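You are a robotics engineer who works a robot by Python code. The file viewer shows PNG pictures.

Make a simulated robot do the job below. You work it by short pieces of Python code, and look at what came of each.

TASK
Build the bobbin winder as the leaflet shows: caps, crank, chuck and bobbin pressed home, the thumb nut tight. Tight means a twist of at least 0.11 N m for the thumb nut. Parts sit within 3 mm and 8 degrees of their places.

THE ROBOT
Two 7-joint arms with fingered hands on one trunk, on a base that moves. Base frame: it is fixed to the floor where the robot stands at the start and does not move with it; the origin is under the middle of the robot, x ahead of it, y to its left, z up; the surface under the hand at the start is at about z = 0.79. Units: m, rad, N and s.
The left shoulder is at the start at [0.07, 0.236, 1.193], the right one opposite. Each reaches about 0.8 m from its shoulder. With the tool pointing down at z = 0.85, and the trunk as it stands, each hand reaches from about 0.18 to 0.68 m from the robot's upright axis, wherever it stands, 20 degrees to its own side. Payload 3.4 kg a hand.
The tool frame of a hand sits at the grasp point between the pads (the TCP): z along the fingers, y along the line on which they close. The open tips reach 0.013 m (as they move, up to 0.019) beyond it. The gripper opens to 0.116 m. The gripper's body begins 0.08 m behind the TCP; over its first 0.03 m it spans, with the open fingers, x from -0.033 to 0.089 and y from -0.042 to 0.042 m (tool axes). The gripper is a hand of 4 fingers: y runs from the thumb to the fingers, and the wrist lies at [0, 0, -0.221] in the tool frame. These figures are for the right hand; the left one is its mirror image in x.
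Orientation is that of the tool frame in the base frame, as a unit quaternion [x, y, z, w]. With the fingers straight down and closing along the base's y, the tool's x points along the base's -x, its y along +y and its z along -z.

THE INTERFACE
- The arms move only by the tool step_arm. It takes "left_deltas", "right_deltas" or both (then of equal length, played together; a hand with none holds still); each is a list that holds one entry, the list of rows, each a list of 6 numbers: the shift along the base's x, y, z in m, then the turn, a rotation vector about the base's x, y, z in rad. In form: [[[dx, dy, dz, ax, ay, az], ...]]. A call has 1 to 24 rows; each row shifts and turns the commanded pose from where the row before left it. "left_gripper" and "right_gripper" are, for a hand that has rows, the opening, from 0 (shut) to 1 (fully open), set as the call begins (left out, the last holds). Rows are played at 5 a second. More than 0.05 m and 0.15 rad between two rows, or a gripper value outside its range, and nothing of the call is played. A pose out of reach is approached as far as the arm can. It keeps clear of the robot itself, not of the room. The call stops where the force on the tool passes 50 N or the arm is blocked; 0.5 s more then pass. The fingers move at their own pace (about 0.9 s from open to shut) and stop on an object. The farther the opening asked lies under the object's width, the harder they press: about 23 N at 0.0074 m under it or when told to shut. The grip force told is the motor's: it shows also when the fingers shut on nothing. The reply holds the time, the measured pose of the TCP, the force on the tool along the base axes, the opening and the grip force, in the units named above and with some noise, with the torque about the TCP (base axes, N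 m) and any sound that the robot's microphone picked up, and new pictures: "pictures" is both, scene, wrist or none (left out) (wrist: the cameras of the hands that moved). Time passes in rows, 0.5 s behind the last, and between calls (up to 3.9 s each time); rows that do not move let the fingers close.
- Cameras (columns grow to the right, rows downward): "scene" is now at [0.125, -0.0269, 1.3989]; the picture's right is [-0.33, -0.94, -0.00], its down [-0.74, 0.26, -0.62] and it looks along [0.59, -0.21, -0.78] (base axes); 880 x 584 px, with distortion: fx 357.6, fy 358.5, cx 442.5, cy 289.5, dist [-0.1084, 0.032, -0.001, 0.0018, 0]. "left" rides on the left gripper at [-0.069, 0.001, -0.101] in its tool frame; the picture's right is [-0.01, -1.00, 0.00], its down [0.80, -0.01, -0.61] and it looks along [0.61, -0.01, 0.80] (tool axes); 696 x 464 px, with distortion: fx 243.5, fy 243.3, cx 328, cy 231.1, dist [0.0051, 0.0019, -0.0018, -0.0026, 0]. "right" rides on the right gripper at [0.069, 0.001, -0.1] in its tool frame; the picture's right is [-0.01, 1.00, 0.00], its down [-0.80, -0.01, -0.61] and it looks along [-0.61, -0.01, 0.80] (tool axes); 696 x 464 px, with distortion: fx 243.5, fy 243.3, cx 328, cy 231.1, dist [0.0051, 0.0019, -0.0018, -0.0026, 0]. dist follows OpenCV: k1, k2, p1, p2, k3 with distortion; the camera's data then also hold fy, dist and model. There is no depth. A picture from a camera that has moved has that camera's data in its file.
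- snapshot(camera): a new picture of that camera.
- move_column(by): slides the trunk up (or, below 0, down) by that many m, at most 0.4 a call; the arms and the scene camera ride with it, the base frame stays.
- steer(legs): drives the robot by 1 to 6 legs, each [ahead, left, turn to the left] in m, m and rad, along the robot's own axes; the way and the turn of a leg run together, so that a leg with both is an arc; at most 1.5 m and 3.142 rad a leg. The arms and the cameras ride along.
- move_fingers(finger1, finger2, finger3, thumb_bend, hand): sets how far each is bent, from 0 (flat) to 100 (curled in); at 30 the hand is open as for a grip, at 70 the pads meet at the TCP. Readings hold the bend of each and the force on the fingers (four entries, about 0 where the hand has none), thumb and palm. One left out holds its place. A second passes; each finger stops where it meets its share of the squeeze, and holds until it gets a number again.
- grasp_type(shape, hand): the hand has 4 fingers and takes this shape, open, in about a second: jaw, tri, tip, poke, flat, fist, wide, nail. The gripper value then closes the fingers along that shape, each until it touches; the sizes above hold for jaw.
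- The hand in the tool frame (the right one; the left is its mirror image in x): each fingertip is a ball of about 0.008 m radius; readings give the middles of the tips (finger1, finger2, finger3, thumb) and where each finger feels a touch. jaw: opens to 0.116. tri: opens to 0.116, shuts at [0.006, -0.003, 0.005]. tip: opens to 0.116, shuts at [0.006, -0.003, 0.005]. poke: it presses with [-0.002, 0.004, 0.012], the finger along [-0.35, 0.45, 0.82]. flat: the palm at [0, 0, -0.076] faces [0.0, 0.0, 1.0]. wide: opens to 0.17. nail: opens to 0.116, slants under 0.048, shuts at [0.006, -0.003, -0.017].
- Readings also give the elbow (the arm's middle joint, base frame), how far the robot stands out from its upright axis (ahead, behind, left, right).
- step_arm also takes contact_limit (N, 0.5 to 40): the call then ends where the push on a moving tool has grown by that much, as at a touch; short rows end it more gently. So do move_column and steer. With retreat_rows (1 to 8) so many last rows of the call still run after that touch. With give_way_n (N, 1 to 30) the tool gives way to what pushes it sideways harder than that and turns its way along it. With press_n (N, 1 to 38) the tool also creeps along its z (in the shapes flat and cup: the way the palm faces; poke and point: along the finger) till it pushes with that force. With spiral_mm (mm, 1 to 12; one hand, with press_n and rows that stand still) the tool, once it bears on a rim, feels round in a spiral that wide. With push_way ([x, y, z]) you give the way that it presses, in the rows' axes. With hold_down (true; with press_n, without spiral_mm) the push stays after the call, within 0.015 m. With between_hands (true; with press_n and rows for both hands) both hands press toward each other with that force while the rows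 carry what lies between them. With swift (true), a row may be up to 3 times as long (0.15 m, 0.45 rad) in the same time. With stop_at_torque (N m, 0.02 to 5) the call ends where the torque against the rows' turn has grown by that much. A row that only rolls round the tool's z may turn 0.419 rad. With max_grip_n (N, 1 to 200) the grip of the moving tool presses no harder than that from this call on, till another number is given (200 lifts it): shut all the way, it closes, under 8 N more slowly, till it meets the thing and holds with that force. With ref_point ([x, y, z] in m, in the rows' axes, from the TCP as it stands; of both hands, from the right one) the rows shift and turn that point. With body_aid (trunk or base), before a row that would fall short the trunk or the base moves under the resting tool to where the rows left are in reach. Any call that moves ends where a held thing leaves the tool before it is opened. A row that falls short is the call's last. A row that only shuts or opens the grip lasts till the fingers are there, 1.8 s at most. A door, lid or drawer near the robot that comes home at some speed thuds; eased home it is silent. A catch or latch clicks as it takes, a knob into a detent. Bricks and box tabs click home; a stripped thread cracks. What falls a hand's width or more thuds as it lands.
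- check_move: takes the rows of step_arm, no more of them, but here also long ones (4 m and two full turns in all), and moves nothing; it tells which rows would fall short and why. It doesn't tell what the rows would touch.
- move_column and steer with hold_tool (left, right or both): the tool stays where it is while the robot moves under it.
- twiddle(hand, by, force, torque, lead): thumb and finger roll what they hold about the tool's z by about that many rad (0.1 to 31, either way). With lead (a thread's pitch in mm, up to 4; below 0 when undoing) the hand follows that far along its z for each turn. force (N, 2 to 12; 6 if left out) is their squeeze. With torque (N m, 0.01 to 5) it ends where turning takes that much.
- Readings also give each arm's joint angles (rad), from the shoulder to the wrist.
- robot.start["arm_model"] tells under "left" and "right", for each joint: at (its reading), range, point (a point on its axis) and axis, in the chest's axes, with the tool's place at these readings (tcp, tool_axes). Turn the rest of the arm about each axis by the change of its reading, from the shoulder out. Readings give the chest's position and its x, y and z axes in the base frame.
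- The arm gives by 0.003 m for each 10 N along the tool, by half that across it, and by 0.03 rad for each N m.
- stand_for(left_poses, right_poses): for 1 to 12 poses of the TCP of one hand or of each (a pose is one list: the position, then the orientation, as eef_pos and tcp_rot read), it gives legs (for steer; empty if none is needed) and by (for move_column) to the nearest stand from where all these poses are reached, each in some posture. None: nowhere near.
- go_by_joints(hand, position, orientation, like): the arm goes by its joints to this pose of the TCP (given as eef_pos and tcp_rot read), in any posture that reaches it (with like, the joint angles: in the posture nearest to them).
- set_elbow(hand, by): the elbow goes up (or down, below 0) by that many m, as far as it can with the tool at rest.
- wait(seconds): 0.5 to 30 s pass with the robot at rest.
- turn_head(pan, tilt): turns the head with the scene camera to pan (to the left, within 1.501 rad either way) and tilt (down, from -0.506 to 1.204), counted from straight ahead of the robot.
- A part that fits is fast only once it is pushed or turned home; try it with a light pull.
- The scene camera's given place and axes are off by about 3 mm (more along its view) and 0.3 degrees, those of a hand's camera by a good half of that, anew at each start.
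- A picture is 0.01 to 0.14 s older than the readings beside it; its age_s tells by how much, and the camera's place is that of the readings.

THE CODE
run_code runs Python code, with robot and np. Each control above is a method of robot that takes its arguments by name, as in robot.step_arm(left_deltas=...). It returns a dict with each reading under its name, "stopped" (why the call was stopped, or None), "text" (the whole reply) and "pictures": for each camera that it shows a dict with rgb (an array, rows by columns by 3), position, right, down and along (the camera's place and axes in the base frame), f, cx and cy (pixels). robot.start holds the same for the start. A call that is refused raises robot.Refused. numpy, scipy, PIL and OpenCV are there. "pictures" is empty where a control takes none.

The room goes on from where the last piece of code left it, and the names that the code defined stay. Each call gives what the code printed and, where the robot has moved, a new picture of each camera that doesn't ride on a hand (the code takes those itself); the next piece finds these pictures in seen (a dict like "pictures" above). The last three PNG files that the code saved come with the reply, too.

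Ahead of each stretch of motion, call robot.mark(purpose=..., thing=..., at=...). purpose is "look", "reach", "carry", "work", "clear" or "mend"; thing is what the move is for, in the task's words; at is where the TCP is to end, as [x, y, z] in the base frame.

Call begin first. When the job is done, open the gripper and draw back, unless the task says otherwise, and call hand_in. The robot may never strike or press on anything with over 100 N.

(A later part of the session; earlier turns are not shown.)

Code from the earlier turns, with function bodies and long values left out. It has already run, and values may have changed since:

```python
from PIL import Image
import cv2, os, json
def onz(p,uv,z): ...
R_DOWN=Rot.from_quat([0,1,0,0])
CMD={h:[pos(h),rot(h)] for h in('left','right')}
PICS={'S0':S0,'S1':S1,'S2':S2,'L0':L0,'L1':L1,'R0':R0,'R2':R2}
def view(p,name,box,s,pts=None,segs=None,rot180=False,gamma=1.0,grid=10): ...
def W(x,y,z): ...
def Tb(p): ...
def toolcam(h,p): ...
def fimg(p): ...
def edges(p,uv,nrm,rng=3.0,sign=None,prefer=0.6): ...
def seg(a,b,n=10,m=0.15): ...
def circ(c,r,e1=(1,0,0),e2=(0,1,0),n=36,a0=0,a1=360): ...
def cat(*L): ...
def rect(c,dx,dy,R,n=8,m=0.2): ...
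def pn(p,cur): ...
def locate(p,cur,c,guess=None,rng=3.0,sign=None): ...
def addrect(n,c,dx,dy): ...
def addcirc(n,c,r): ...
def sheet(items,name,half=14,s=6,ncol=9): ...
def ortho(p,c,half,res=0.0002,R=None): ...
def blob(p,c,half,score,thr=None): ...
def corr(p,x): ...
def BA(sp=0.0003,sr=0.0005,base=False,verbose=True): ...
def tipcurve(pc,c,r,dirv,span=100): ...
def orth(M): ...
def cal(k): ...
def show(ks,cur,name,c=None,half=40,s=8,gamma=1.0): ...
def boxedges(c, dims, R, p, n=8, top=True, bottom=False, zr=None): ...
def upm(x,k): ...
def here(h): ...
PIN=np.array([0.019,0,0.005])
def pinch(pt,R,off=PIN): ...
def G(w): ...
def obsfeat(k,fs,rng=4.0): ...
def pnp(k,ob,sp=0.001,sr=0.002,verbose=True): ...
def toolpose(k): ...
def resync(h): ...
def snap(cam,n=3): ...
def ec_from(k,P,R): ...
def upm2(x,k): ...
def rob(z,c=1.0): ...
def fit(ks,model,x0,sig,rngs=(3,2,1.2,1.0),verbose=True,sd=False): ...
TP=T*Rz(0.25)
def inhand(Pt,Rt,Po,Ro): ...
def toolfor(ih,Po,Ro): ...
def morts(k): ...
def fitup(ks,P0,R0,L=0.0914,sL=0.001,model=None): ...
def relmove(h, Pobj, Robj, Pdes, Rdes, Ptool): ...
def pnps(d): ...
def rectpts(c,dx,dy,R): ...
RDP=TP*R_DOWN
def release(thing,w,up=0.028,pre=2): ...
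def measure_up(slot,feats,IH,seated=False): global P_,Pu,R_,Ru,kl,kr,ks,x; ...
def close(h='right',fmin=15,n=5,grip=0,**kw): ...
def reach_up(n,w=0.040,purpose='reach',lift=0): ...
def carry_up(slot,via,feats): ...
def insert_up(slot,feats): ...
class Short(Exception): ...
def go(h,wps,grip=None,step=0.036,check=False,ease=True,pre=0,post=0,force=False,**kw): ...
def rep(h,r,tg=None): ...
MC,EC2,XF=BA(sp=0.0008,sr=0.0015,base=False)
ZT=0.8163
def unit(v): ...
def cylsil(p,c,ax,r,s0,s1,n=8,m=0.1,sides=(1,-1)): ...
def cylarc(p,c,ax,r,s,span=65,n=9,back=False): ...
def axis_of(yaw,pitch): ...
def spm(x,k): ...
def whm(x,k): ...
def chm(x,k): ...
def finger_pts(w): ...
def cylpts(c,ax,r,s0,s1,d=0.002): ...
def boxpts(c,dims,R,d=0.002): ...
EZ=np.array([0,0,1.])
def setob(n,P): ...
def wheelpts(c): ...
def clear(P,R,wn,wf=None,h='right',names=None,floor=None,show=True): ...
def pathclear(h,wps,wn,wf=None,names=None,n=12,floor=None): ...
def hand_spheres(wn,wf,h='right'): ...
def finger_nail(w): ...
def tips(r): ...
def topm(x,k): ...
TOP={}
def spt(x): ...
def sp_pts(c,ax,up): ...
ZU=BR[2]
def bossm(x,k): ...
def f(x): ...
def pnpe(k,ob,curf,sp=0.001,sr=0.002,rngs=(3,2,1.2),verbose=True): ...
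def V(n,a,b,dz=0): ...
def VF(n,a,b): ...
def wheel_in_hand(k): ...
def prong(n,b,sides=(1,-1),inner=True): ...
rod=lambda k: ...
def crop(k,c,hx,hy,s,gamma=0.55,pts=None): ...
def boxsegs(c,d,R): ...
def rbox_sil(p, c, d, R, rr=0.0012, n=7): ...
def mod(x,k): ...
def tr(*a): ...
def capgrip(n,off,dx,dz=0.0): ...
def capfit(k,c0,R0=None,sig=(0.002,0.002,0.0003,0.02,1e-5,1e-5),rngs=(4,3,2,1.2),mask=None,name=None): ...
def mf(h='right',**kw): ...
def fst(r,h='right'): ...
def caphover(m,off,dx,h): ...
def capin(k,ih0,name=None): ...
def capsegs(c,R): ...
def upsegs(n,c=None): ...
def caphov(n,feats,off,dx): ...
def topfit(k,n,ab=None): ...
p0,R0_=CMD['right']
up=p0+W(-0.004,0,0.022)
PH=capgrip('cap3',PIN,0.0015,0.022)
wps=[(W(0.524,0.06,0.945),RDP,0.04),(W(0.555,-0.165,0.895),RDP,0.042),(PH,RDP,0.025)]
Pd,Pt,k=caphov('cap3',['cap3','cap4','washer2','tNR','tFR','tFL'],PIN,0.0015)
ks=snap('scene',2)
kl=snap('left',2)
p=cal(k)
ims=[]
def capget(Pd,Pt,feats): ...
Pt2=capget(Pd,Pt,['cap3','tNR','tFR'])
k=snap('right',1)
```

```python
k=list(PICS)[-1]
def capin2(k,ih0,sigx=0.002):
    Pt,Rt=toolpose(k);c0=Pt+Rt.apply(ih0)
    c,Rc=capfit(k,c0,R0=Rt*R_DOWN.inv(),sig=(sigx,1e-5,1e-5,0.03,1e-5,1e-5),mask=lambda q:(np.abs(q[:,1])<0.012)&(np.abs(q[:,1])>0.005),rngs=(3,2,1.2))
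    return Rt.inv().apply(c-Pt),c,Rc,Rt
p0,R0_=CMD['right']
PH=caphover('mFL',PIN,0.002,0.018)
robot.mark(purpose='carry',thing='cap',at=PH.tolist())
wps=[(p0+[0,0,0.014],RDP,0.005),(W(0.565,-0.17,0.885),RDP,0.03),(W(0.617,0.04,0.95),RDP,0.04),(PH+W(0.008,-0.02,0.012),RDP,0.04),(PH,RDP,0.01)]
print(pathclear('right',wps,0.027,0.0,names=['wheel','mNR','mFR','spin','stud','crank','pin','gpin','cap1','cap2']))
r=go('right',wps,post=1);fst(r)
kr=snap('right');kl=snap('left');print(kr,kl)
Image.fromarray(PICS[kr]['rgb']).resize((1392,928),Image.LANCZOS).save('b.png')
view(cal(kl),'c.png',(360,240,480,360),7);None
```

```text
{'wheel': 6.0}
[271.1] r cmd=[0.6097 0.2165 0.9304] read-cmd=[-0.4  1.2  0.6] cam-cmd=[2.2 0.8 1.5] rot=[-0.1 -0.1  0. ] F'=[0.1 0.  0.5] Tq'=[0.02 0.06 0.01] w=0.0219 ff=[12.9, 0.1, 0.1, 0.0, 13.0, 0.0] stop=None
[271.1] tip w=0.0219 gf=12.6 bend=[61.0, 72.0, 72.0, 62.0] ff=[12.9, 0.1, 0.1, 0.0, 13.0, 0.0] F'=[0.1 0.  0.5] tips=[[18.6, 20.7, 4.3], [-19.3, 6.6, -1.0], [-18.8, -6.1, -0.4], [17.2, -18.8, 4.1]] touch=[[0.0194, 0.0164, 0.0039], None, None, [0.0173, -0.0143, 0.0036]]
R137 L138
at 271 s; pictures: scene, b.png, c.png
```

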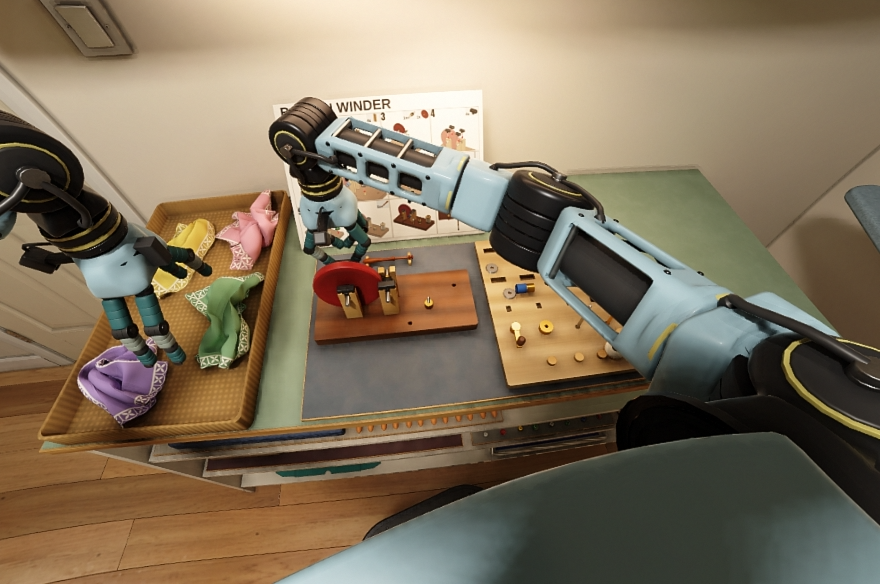

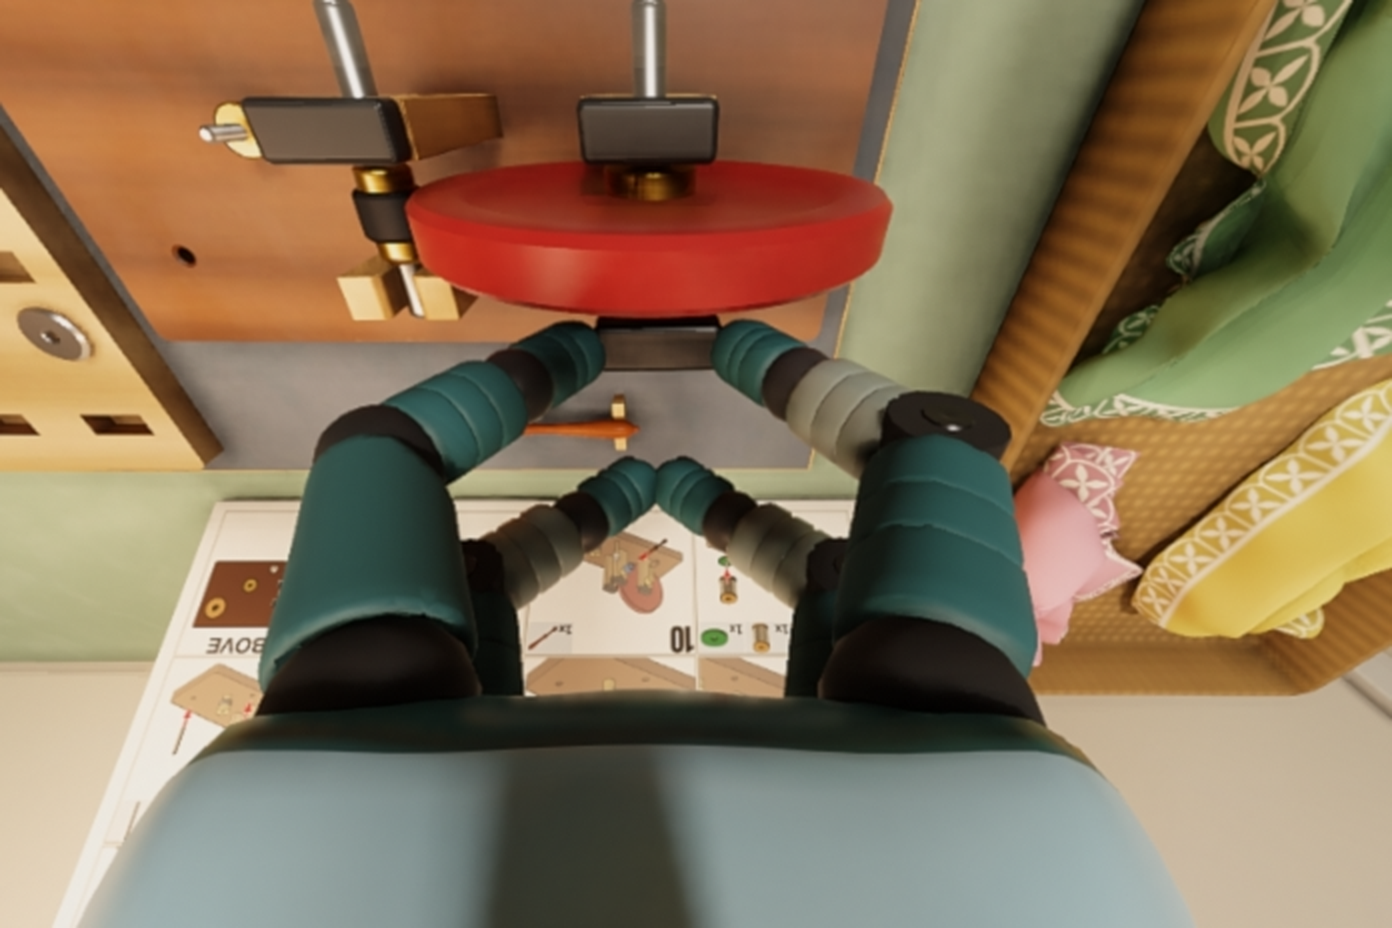

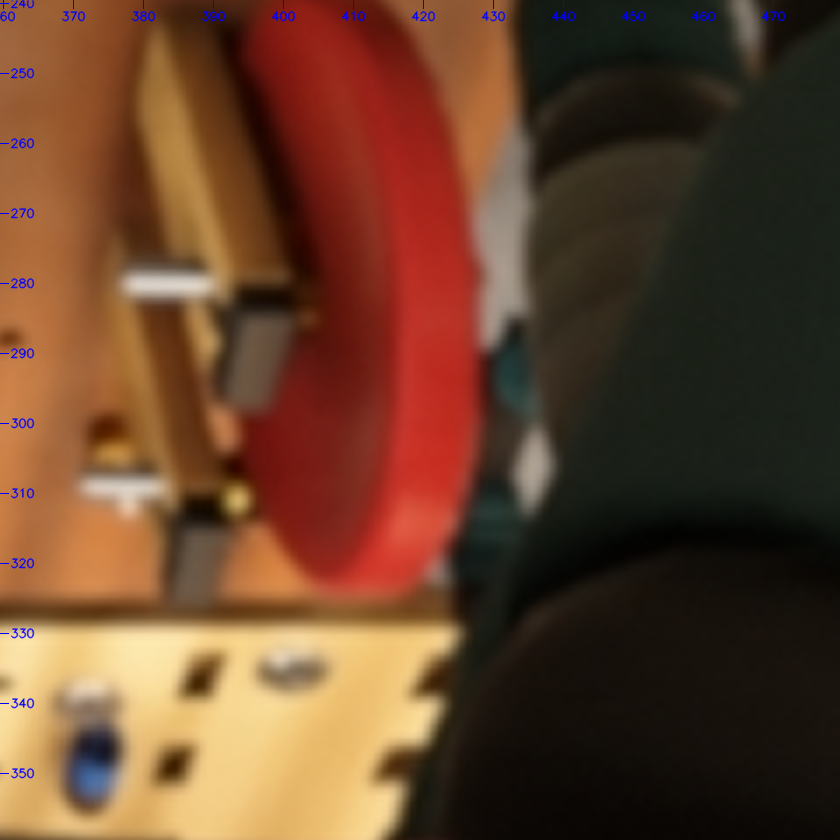

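```python
k='R137'
pnp(k,obsfeat(k,['hS','washer2','tFL']))
Pt,Rt=toolpose(k);print('tool',Tb(Pt))
CAPT={}
for m in('mNL','mNR'):
    c,Rc=capfit(k,W(0.550,TOP[m][1],ZU+0.0062),sig=(0.002,0.002,0.0007,0.02,1e-5,1e-5));CAPT[m]=c;print(m,Tb(c),np.degrees((TP.inv()*Rc).as_rotvec()))
x=topfit(k,'mFR');print('FR top',x)
ih,c,Rc,_=capin2('R136',np.array([0.0205,0.0008,0.0072]));print('ih on tray',ih*1000,np.degrees((TP.inv()*Rc).as_rotvec()))
ih=ih.copy();c=Pt+Rt.apply(ih);print('cap',Tb(c))
sg=capsegs(c,Rt*R_DOWN.inv())[:6]+upsegs('mFR',W(*x,ZU))+upsegs('mFL')+capsegs(CAPT['mNL'],TP)[:6]+capsegs(CAPT['mNR'],TP)[:6]
view(cal(k),'a.png',(110,30,390,210),6,gamma=0.6,segs=sg);None
```

```text
R137 pnp shift T-frame mm [-0.95 -0.31  0.05] deg [-0.05  0.04 -0.12] {'hS': [0.2, 0.0], 'washer2': [-0.1, 0.1], 'tFL': [-0.1, -0.2]}
tool [0.6108 0.2168 0.932 ]
med res px 0.1 n 39 sd 
mNL [0.55   0.2157 0.9056] [-0.      0.     -0.0275]
med res px 0.15 n 40 sd 
mNR [0.5501 0.1469 0.9061] [-0.     -0.     -0.3271]
med res px 0.16 n 24 sd 
FR top [0.5885 0.1462]
med res px 0.13 n 8 sd 
ih on tray [20.9049  0.8014  7.2037] [-0.0257  0.5208  0.7996]
cap [0.5899 0.2175 0.9248]
at 271 s; pictures: a.png
```

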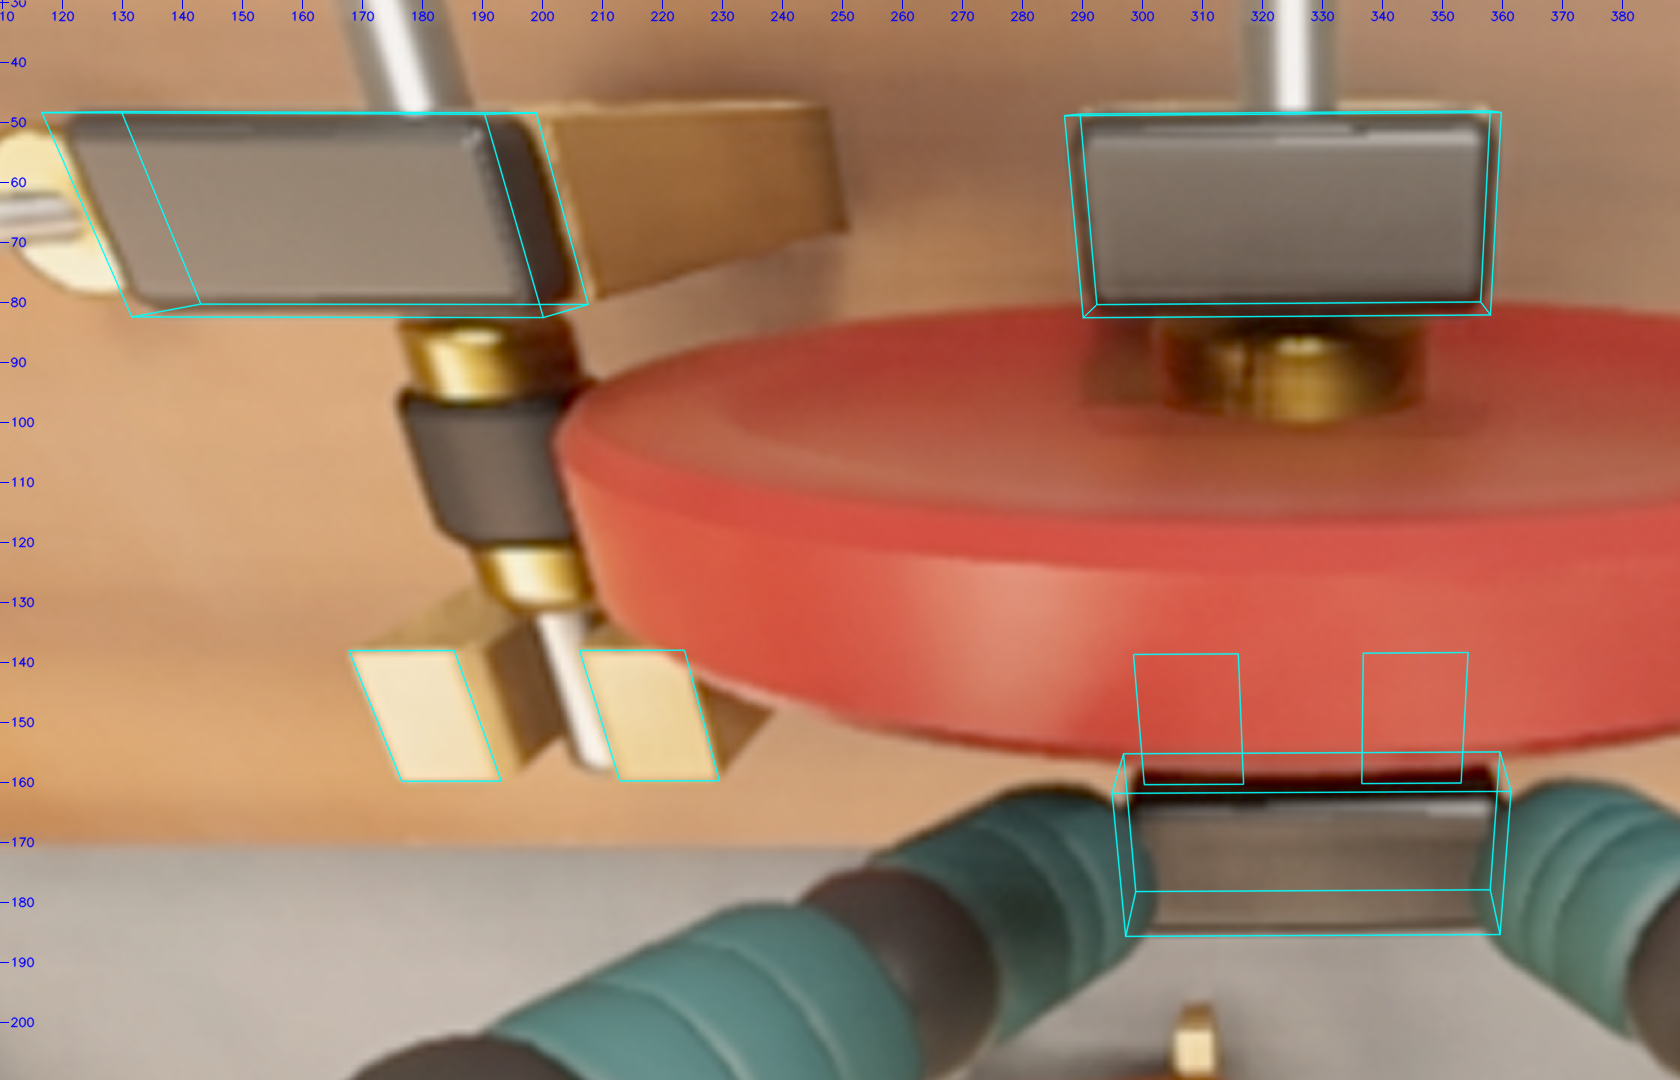

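```python
p0,R0_=CMD['right']
d=W(-0.0015,-0.0023,0)
Pa=p0+d+[0,0,-0.008];Pe=p0+d+[0,0,-0.026]
robot.mark(purpose='work',thing='cap',at=Pe.tolist())
r=go('right',[(Pa,RDP,0.004),(Pe,RDP,0.002)],ease=False,contact_limit=10);fst(r)
k=snap('right',2)
pnp(k,obsfeat(k,['hS','washer2','tFL']))
Pt,Rt=toolpose(k);print('tool',Tb(Pt),'cap',Tb(Pt+Rt.apply(ih)))
view(cal(k),'a.png',(110,30,390,230),5,gamma=0.6);None
```

```text
[274.2] r cmd=[0.6082 0.2142 0.9044] read-cmd=[0.2 0.7 8.6] cam-cmd=[1.8 2.4 7.9] rot=[-0.1  0.2 -0. ] F'=[1.  0.2 2.9] Tq'=[0.   0.05 0.04] w=0.0222 ff=[14.1, 0.1, 0.0, 0.0, 14.6, 0.0] stop=stopped in row 13 (right hand): the force on the tool changed by as mu heard: snap
[274.2] tip w=0.0222 gf=13.2 bend=[61.0, 72.0, 72.0, 62.0] ff=[14.1, 0.1, 0.0, 0.0, 14.6, 0.0] F'=[1.  0.2 2.9] tips=[[18.6, 20.7, 4.3], [-18.7, 6.2, -0.2], [-18.8, -6.1, -0.4], [17.2, -18.8, 4.1]] touch=[[0.0188, 0.0157, 0.0035], None, None, [0.0175, -0.0141, 0.0037]]
R139 pnp shift T-frame mm [-0.39 -1.41  0.56] deg [-0.07 -0.01 -0.07] {'hS': [-0.2, 0.1], 'washer2': [2.3, -0.1], 'tFL': [-0.6, -0.0]}
tool [0.6095 0.2149 0.9129] cap [0.5886 0.2157 0.9058]
at 274 s; pictures: scene, a.png
```

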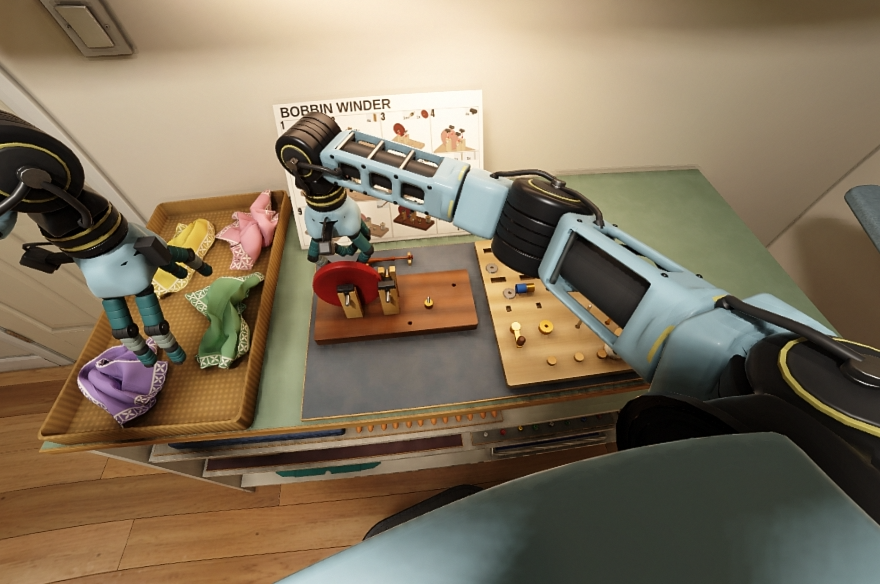

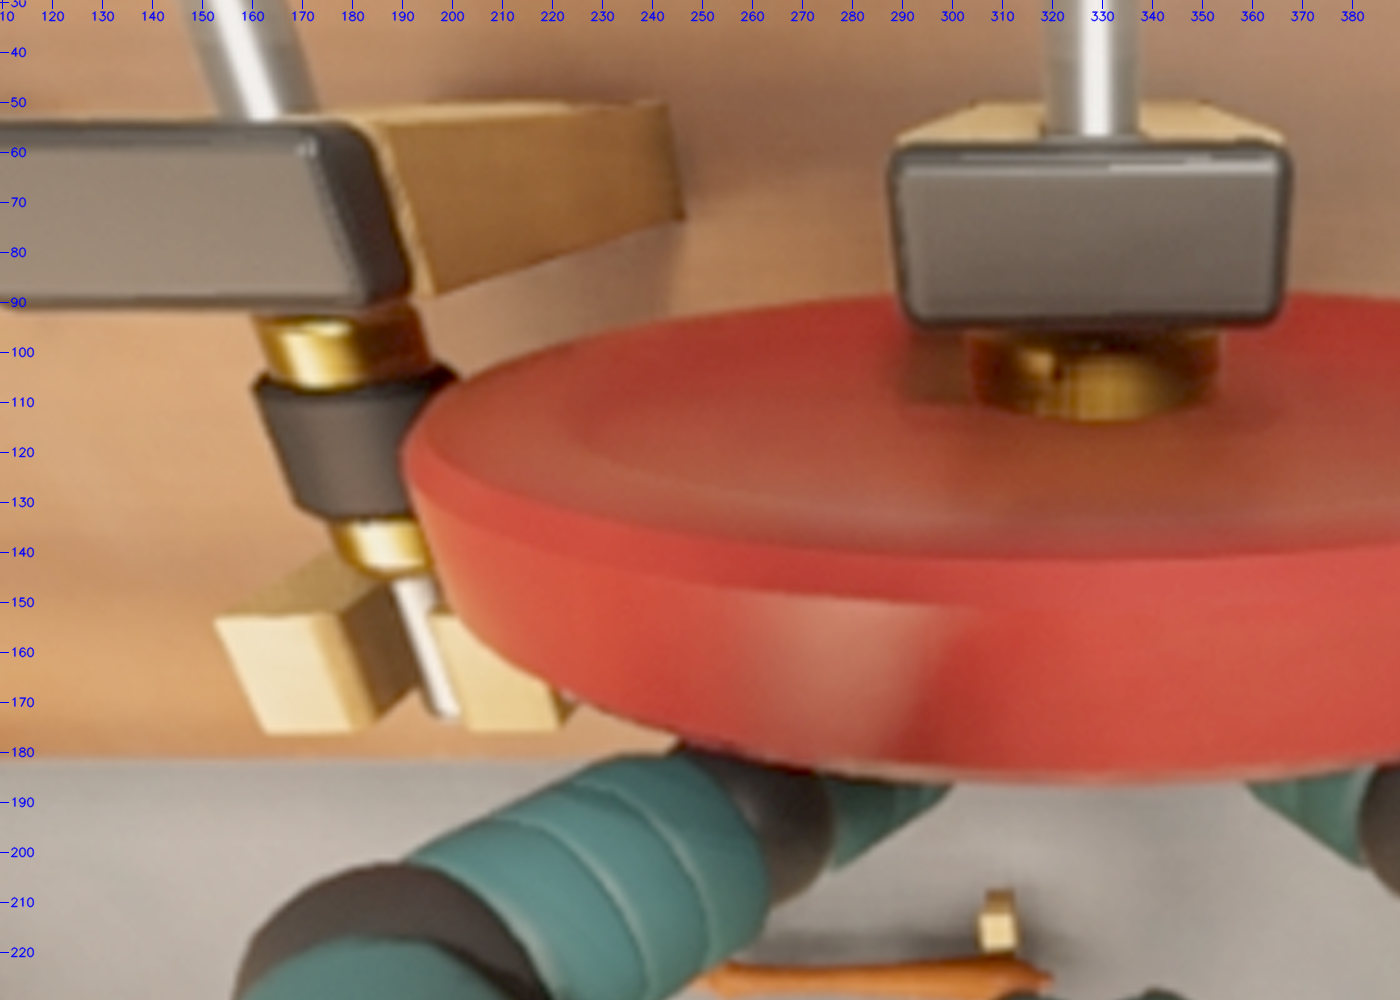

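```python
setob('cap3',boxpts(W(0.5885,0.2156,ZU+0.0065),(0.012,0.03,0.009),TP))
for n in('cap1','cap2','cap3'): XF.pop(n,None)
p0,R0_=CMD['right']
up=p0+W(0.005,0,0.022)
robot.mark(purpose='clear',thing='cap',at=up.tolist())
r=go('right',[(p0+W(0.0005,0,0.004),R0_,0.004),(up,RDP,0.012)],grip=G(0.044),pre=2,ease=False)
PH=capgrip('cap4',PIN,0.002,0.022)
wps=[(W(0.617,0.07,0.945),RDP,0.04),(W(0.562,-0.225,0.895),RDP,0.042),(PH,RDP,0.025)]
print(pathclear('right',wps,0.044,names=['wheel','pin','gpin','crank','stud','spool','cap1','cap2','cap3','mFR']))
robot.mark(purpose='reach',thing='cap',at=PH.tolist())
r=go('right',wps,post=1)
Pd,Pt,k=caphov('cap4',['cap4','felt','tNR','tFR'],PIN,0.002);print('move',Tb(Pd-Pt))
```

```text
[276.7] r cmd=[0.6141 0.2157 0.9347] read-cmd=[-1.1 -1.5 -1.4] cam-cmd=[-1.3  0.3 -2.4] rot=[-0.3 -0.4 -0. ] F'=[ 1.   0.4 -0.2] Tq'=[-0.02 -0.02  0.  ] w=0.0444 ff=[0.1, 0.1, 0.0, 0.0, 0.0, 0.1] stop=None
{'wheel': 10.6, 'cap3': 12.2}
[281.3] r cmd=[ 0.5566 -0.2542  0.8513] read-cmd=[-0.8  1.6  0.3] cam-cmd=[-0.2  0.1  0.6] rot=[-0.  -0.6  0. ] F'=[-0.6 -0.1  0.9] Tq'=[-0.01 -0.02  0.04] w=0.0444 ff=[0.1, 0.0, 0.0, 0.0, 0.0, 0.0] stop=None
R140 pnp shift T-frame mm [-0.74  0.27  0.91] deg [ 0.02 -0.01  0.03] {'cap4': [-0.2, -0.5], 'felt': [3.3, 2.7], 'tNR': [-3.5, 2.3], 'tFR': [0.7, -3.0]}
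med res px 0.15 n 39 sd 
cap [ 0.5355 -0.2533  0.8205] [-0.      0.      0.1299] tool [ 0.5557 -0.2537  0.8528]
move [ 0.0008  0.0006 -0.0235]
at 281 s; pictures: scene, a.png, b.png
```

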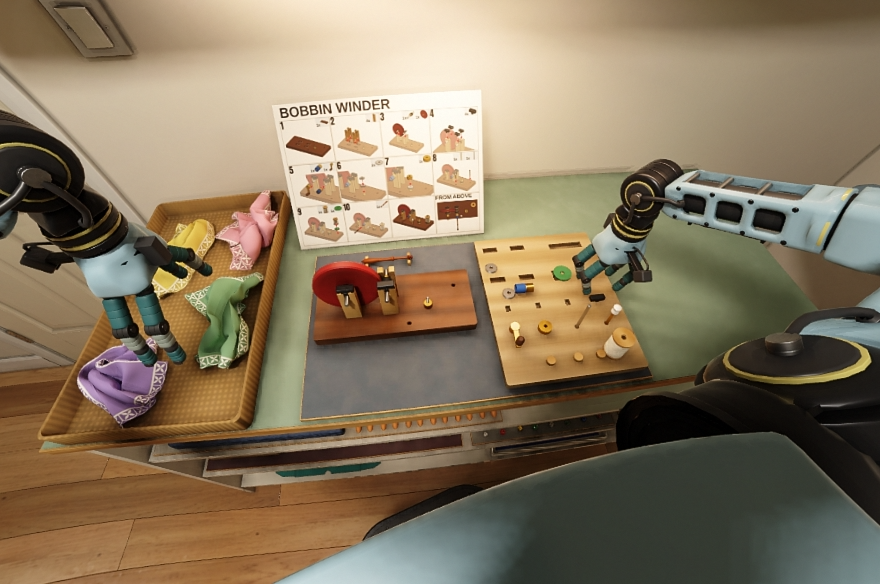

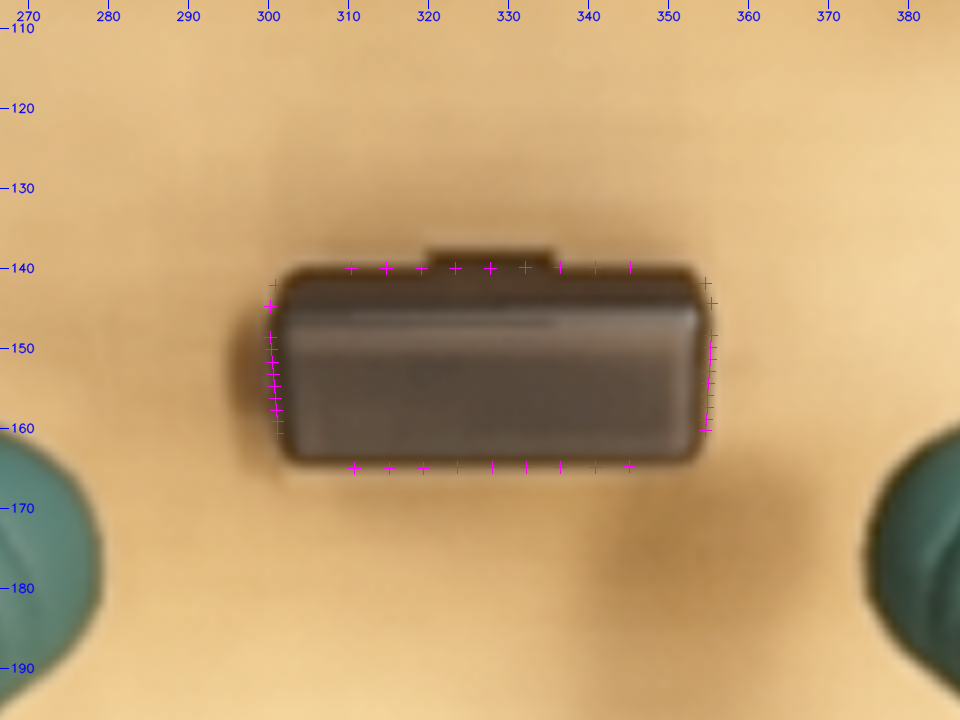

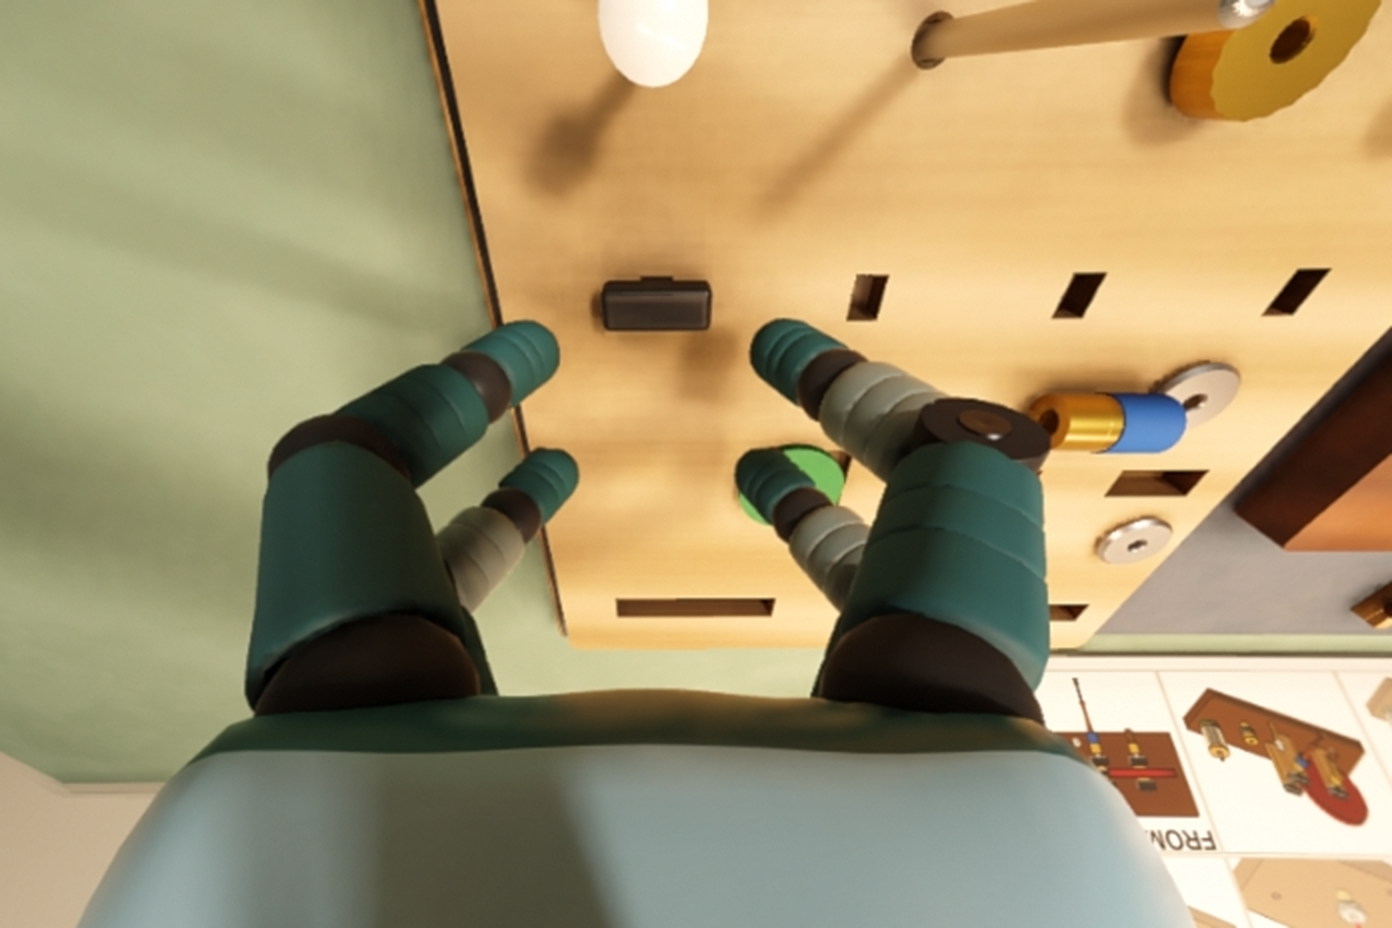

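```python
Pt2=capget(Pd+[0,0,0.0005],Pt,['cap4','tFL'])
r=go('right',[],grip=G(0.018),pre=7);fst(r)
kc4=snap('right',1);view(cal(kc4),'a.png',(230,120,430,280),6,gamma=0.7)
ff=r['right_finger forces']
if ff[0]>7 and ff[4]>7:
    p0,R0_=CMD['right']
    TOP['mFR'][:2]=[0.5885,0.1464]
    PH=caphover('mFR',PIN,0.0025,0.018)
    robot.mark(purpose='carry',thing='cap',at=PH.tolist())
    wps=[(p0+[0,0,0.014],RDP,0.005),(W(0.568,-0.23,0.885),RDP,0.03),(W(0.617,0.03,0.95),RDP,0.042),(PH+W(0.007,-0.02,0.012),RDP,0.04),(PH,RDP,0.01)]
    print(pathclear('right',wps,0.027,0.0,names=['wheel','mNR','mFR','spin','stud','crank','pin','gpin','cap1','cap2','cap3']))
    r=go('right',wps,post=1);fst(r)
    kr=snap('right');print(kr)
    Image.fromarray(PICS[kr]['rgb']).resize((1392,928),Image.LANCZOS).save('b.png')
```

```text
[283.1] r cmd=[ 0.5574 -0.2536  0.8291] read-cmd=[-0.   0.1  0.4] cam-cmd=[0.3 0.1 1.6] rot=[-0.  -0.5  0.1] F'=[0.3 0.7 0.8] Tq'=[-0.    0.02 -0.01] w=0.0356 ff=[0.0, 0.1, 0.0, 0.0, 0.1, 0.0] stop=None
[283.1] tip w=0.0356 gf=0.1 bend=[58.0, 58.0, 58.0, 57.0] ff=[0.0, 0.1, 0.0, 0.0, 0.1, 0.0] F'=[0.3 0.7 0.8] tips=[[18.9, 25.3, 4.8], [-19.0, 26.8, 5.1], [-19.3, -26.0, 5.4], [17.6, -25.7, 5.2]] touch=None
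R141 pnp shift T-frame mm [-2.65 -0.68  1.08] deg [ 0.1  -0.04 -0.05] {'cap4': [-0.1, -0.3], 'tFL': [0.0, 0.4]}
tool [ 0.5551 -0.2541  0.8317] want [ 0.5565 -0.2532  0.8298]
[285.3] r cmd=[ 0.5574 -0.2536  0.8291] read-cmd=[-0.1  0.1  0.3] cam-cmd=[0.2 0.2 1.6] rot=[-0.  -0.5  0.1] F'=[-0.5  0.   0.3] Tq'=[ 0.01  0.02 -0.01] w=0.0214 ff=[11.7, 0.1, 0.0, 0.0, 11.8, 0.0] stop=None
[285.3] tip w=0.0214 gf=10.1 bend=[61.0, 72.0, 71.0, 61.0] ff=[11.7, 0.1, 0.0, 0.0, 11.8, 0.0] F'=[-0.5  0.   0.3] tips=[[18.9, 20.9, 4.4], [-19.4, 5.4, 0.3], [-18.5, -7.4, 1.4], [17.9, -20.2, 4.0]] touch=[[0.0189, 0.016, 0.0057], None, None, [0.0176, -0.0138, 0.0037]]
{'wheel': 6.2}
[290.6] r cmd=[0.61   0.1465 0.9304] read-cmd=[-1.5 -2.3 -1.6] cam-cmd=[-1.3 -2.  -1. ] rot=[-0.  -0.6  0.1] F'=[-0.2  0.5  0. ] Tq'=[-0.03  0.01 -0.01] w=0.021 ff=[9.6, 0.0, 0.0, 0.0, 9.6, 0.1] stop=None
[290.6] tip w=0.021 gf=8.8 bend=[61.0, 72.0, 71.0, 61.0] ff=[9.6, 0.0, 0.0, 0.0, 9.6, 0.1] F'=[-0.2  0.5  0. ] tips=[[18.9, 20.9, 4.4], [-19.3, 5.4, 1.4], [-19.5, -7.8, 1.6], [17.9, -20.2, 4.0]] touch=[[0.0192, 0.0152, 0.0048], None, None, [0.0177, -0.0154, 0.0036]]
R143
at 291 s; pictures: scene, a.png, b.png
```

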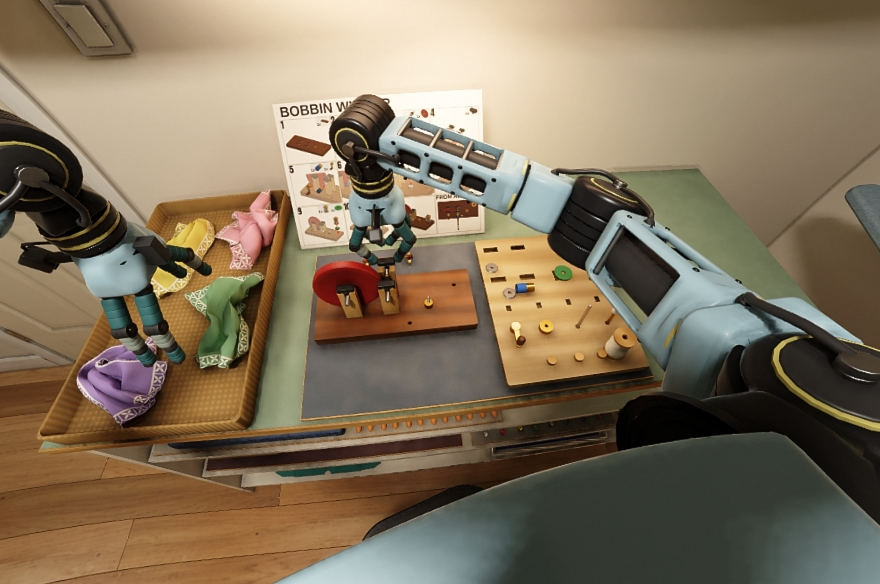

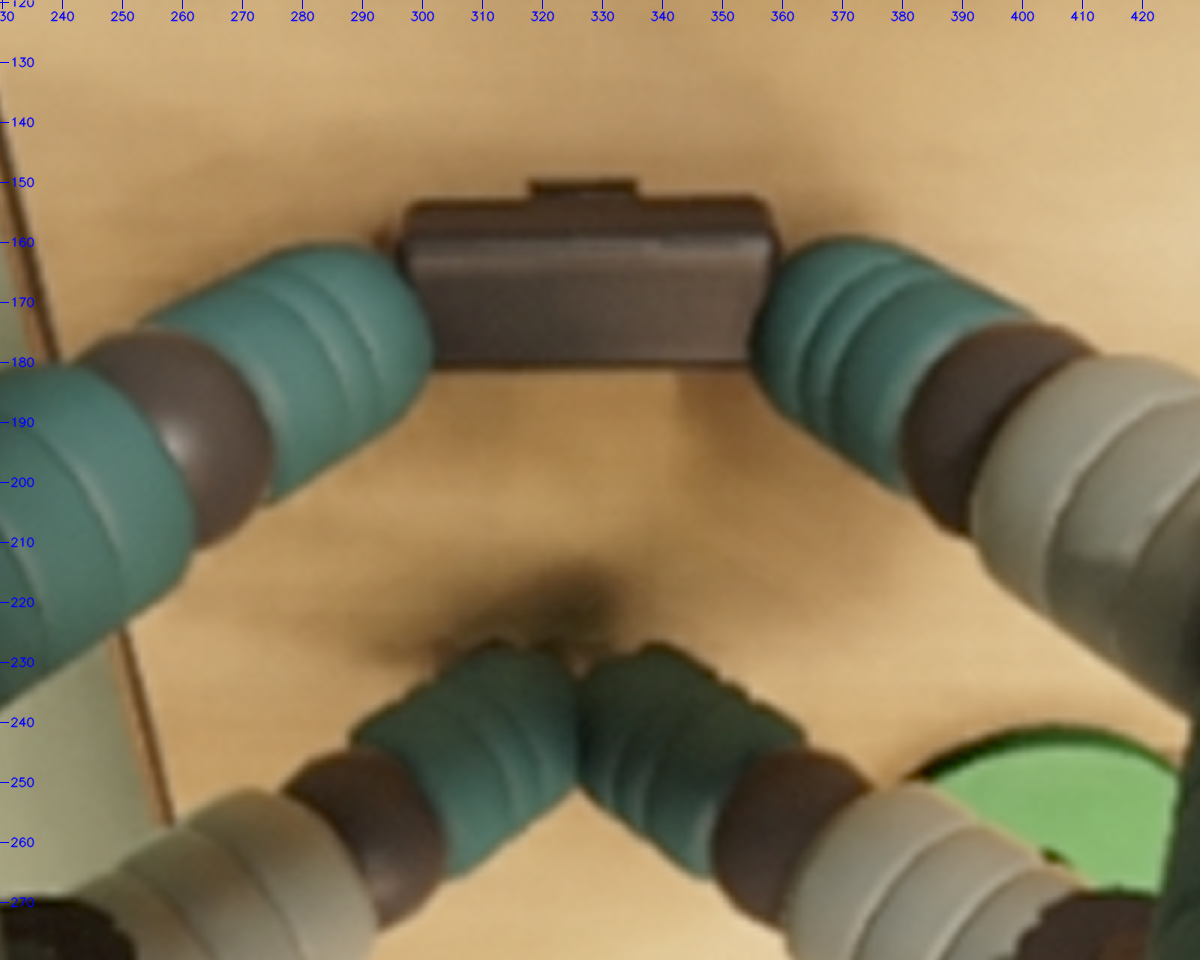

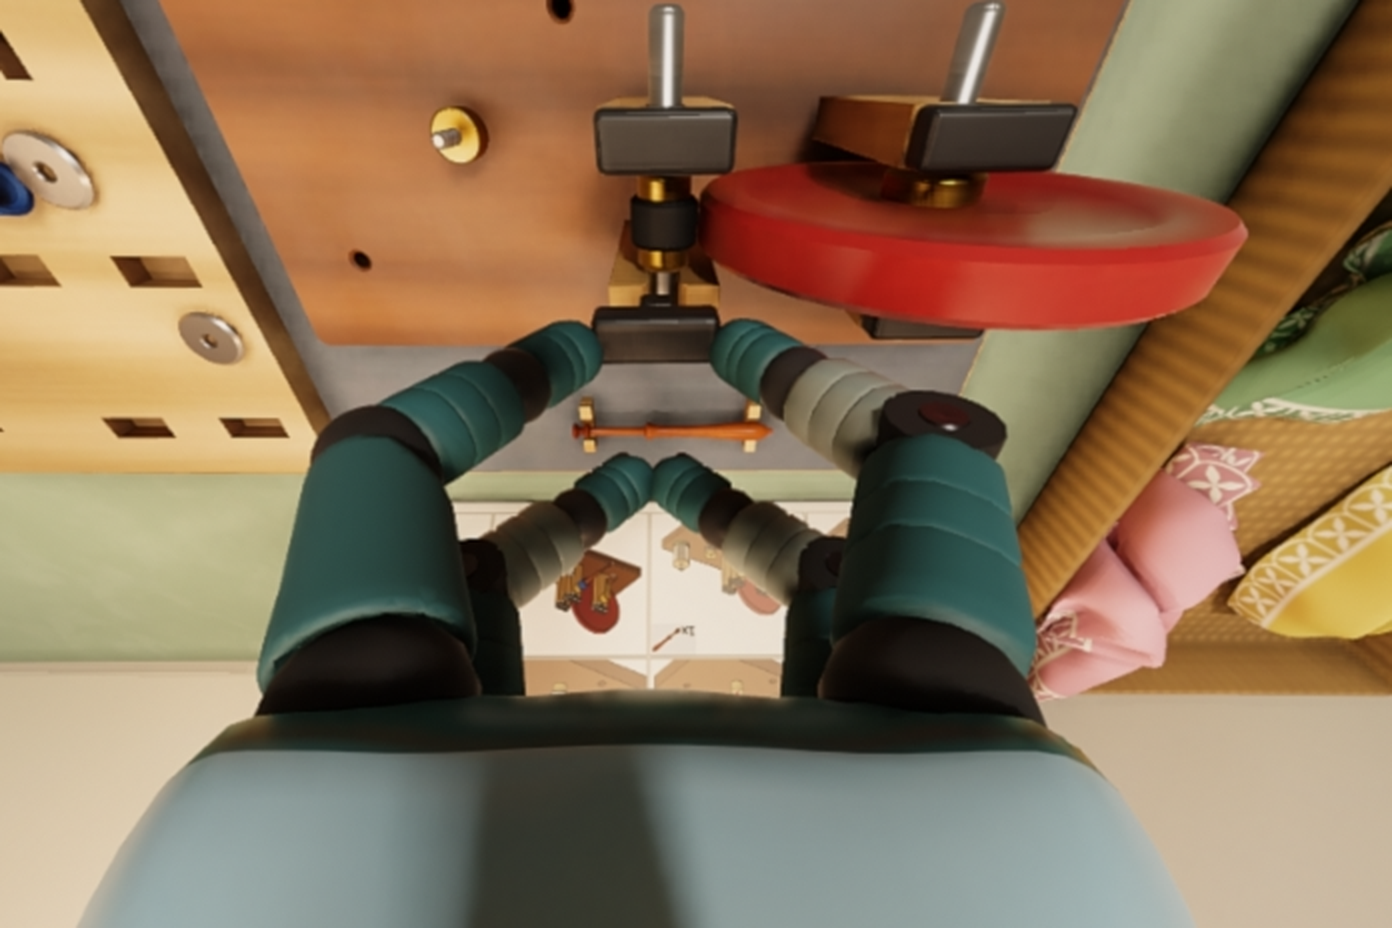

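```python
k='R143'
pnp(k,obsfeat(k,['hS','boss','washer','washer2','tFL','tNL','tFR']))
Pt,Rt=toolpose(k);print('tool',Tb(Pt))
ih,c,Rc,_=capin2(k,np.array([0.0222,0.0002,0.0075]));print('ih',ih*1000,'cap',Tb(c),np.degrees((TP.inv()*Rc).as_rotvec()))
sg=capsegs(c,Rc)+upsegs('mFR')
Image.fromarray(np.hstack([view(cal(k),None,(285,105,375,195),10,gamma=0.55,segs=sg),view(cal(k),None,(285,105,375,195),10,gamma=0.55)])).save('a.png')
```

```text
R143 pnp shift T-frame mm [ 0.18 -0.07  0.79] deg [-0.03  0.05 -0.04] {'hS': [-0.1, -0.0], 'boss': [0.0, 0.3], 'washer': [-0.9, -0.5], 'washer2': [0.3, 0.1], 'tFL': [0.0, -0.1], 'tNL': [0.2, 0.2], 'tFR': [0.1, 0.0]}
tool [0.6088 0.1443 0.9302]
med res px 0.13 n 8 sd 
ih [22.3672  0.2008  7.4985] cap [0.5865 0.1444 0.9225] [-0.0832 -0.5125  0.1896]
at 291 s; pictures: a.png
```

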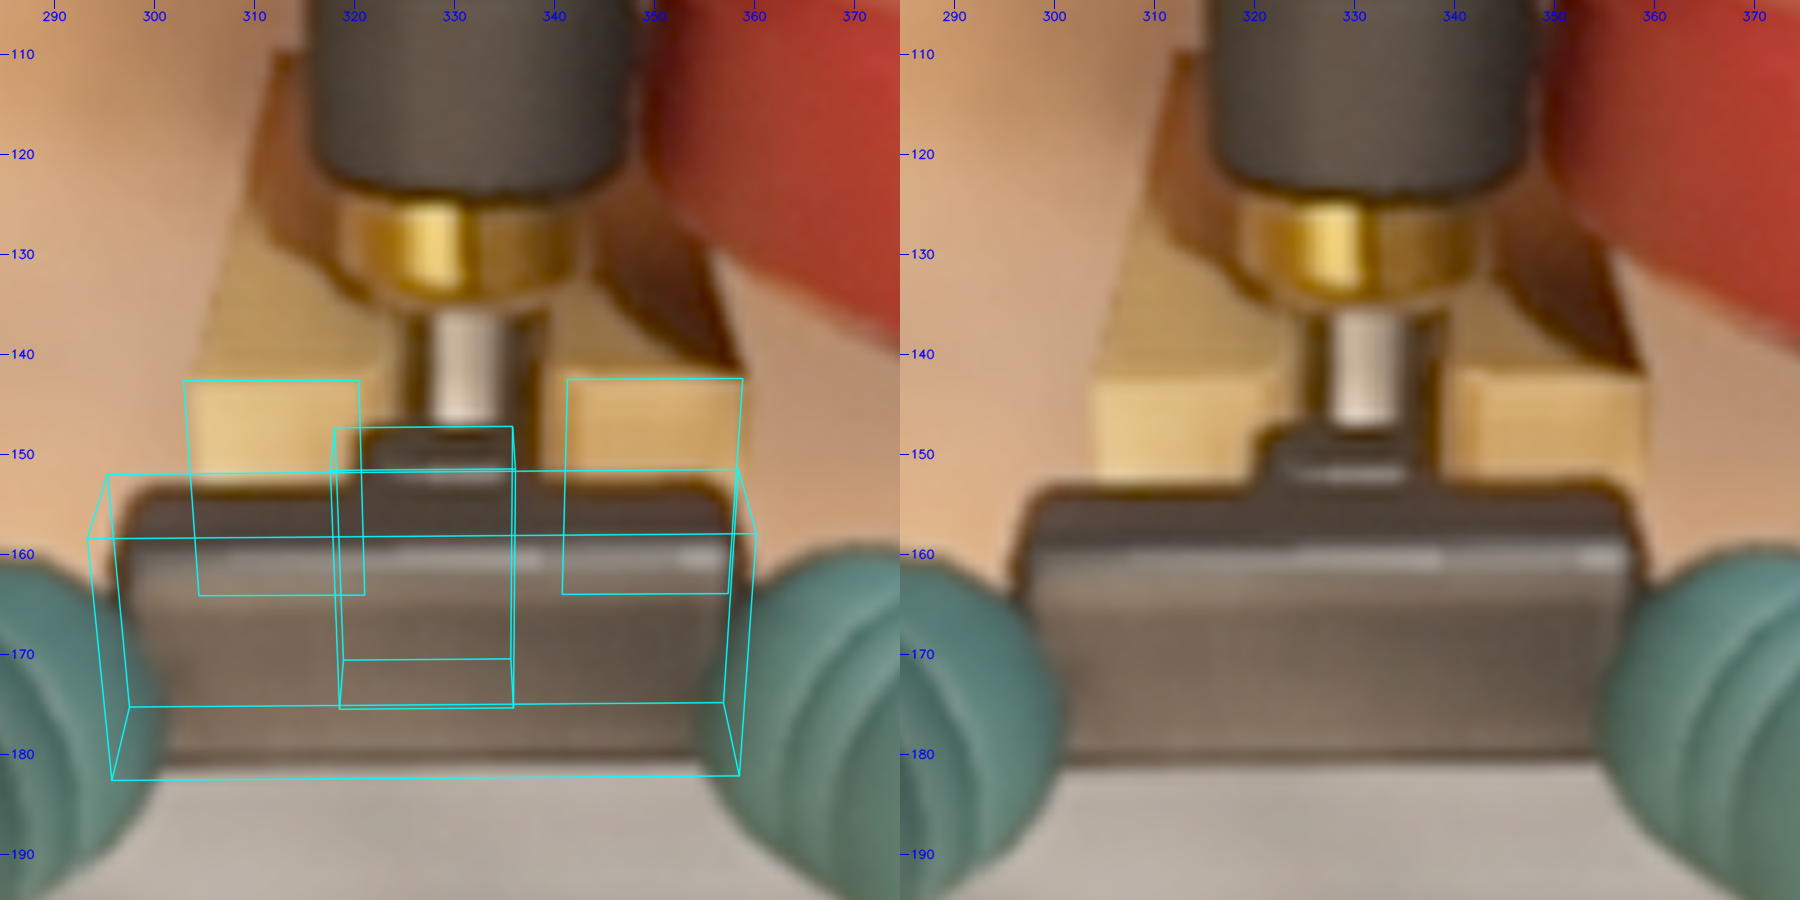

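```python
p0,R0_=CMD['right']
d=W(0.0019,0.0021,0)
Pa=p0+d+[0,0,-0.007];Pe=p0+d+[0,0,-0.024]
robot.mark(purpose='work',thing='cap',at=Pe.tolist())
r=go('right',[(Pa,RDP,0.004),(Pe,RDP,0.002)],ease=False,contact_limit=8);fst(r)
k=snap('right',2)
pnp(k,obsfeat(k,['hS','boss','washer','washer2','tFL','tNL','tFR']))
Pt,Rt=toolpose(k);print('tool',Tb(Pt),'cap',Tb(Pt+Rt.apply(ih)))
view(cal(k),'a.png',(270,0,400,200),6,gamma=0.6);None
```

```text
[293.3] r cmd=[0.6119 0.1486 0.9064] read-cmd=[-0.6 -2.6  7. ] cam-cmd=[-0.2 -0.9  6.7] rot=[-0.1 -0.4 -0. ] F'=[-0.8 -0.2  3.7] Tq'=[0.01 0.05 0.01] w=0.0213 ff=[11.0, 0.1, 0.0, 0.0, 10.9, 0.0] stop=stopped in row 11 (right hand): the force on the tool changed by as mu heard: snap
[293.3] tip w=0.0213 gf=9.5 bend=[61.0, 72.0, 71.0, 61.0] ff=[11.0, 0.1, 0.0, 0.0, 10.9, 0.0] F'=[-0.8 -0.2  3.7] tips=[[18.9, 20.9, 3.5], [-19.3, 5.4, 1.4], [-19.5, -7.8, 1.6], [17.9, -20.2, 4.0]] touch=[[0.0189, 0.015, 0.0049], None, None, [0.0182, -0.015, 0.0042]]
R144 pnp shift T-frame mm [ 0.4  -0.77  0.85] deg [-0.08  0.02  0.05] {'hS': [0.0, 0.1], 'boss': [-0.0, -0.0], 'washer': [-0.4, 0.1], 'washer2': [0.1, 0.0], 'tFL': [-0.2, -0.3], 'tNL': [0.2, 0.1], 'tFR': [0.1, 0.1]}
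tool [0.612  0.1468 0.914 ] cap [0.5897 0.1469 0.9063]
at 293 s; pictures: scene, a.png
```

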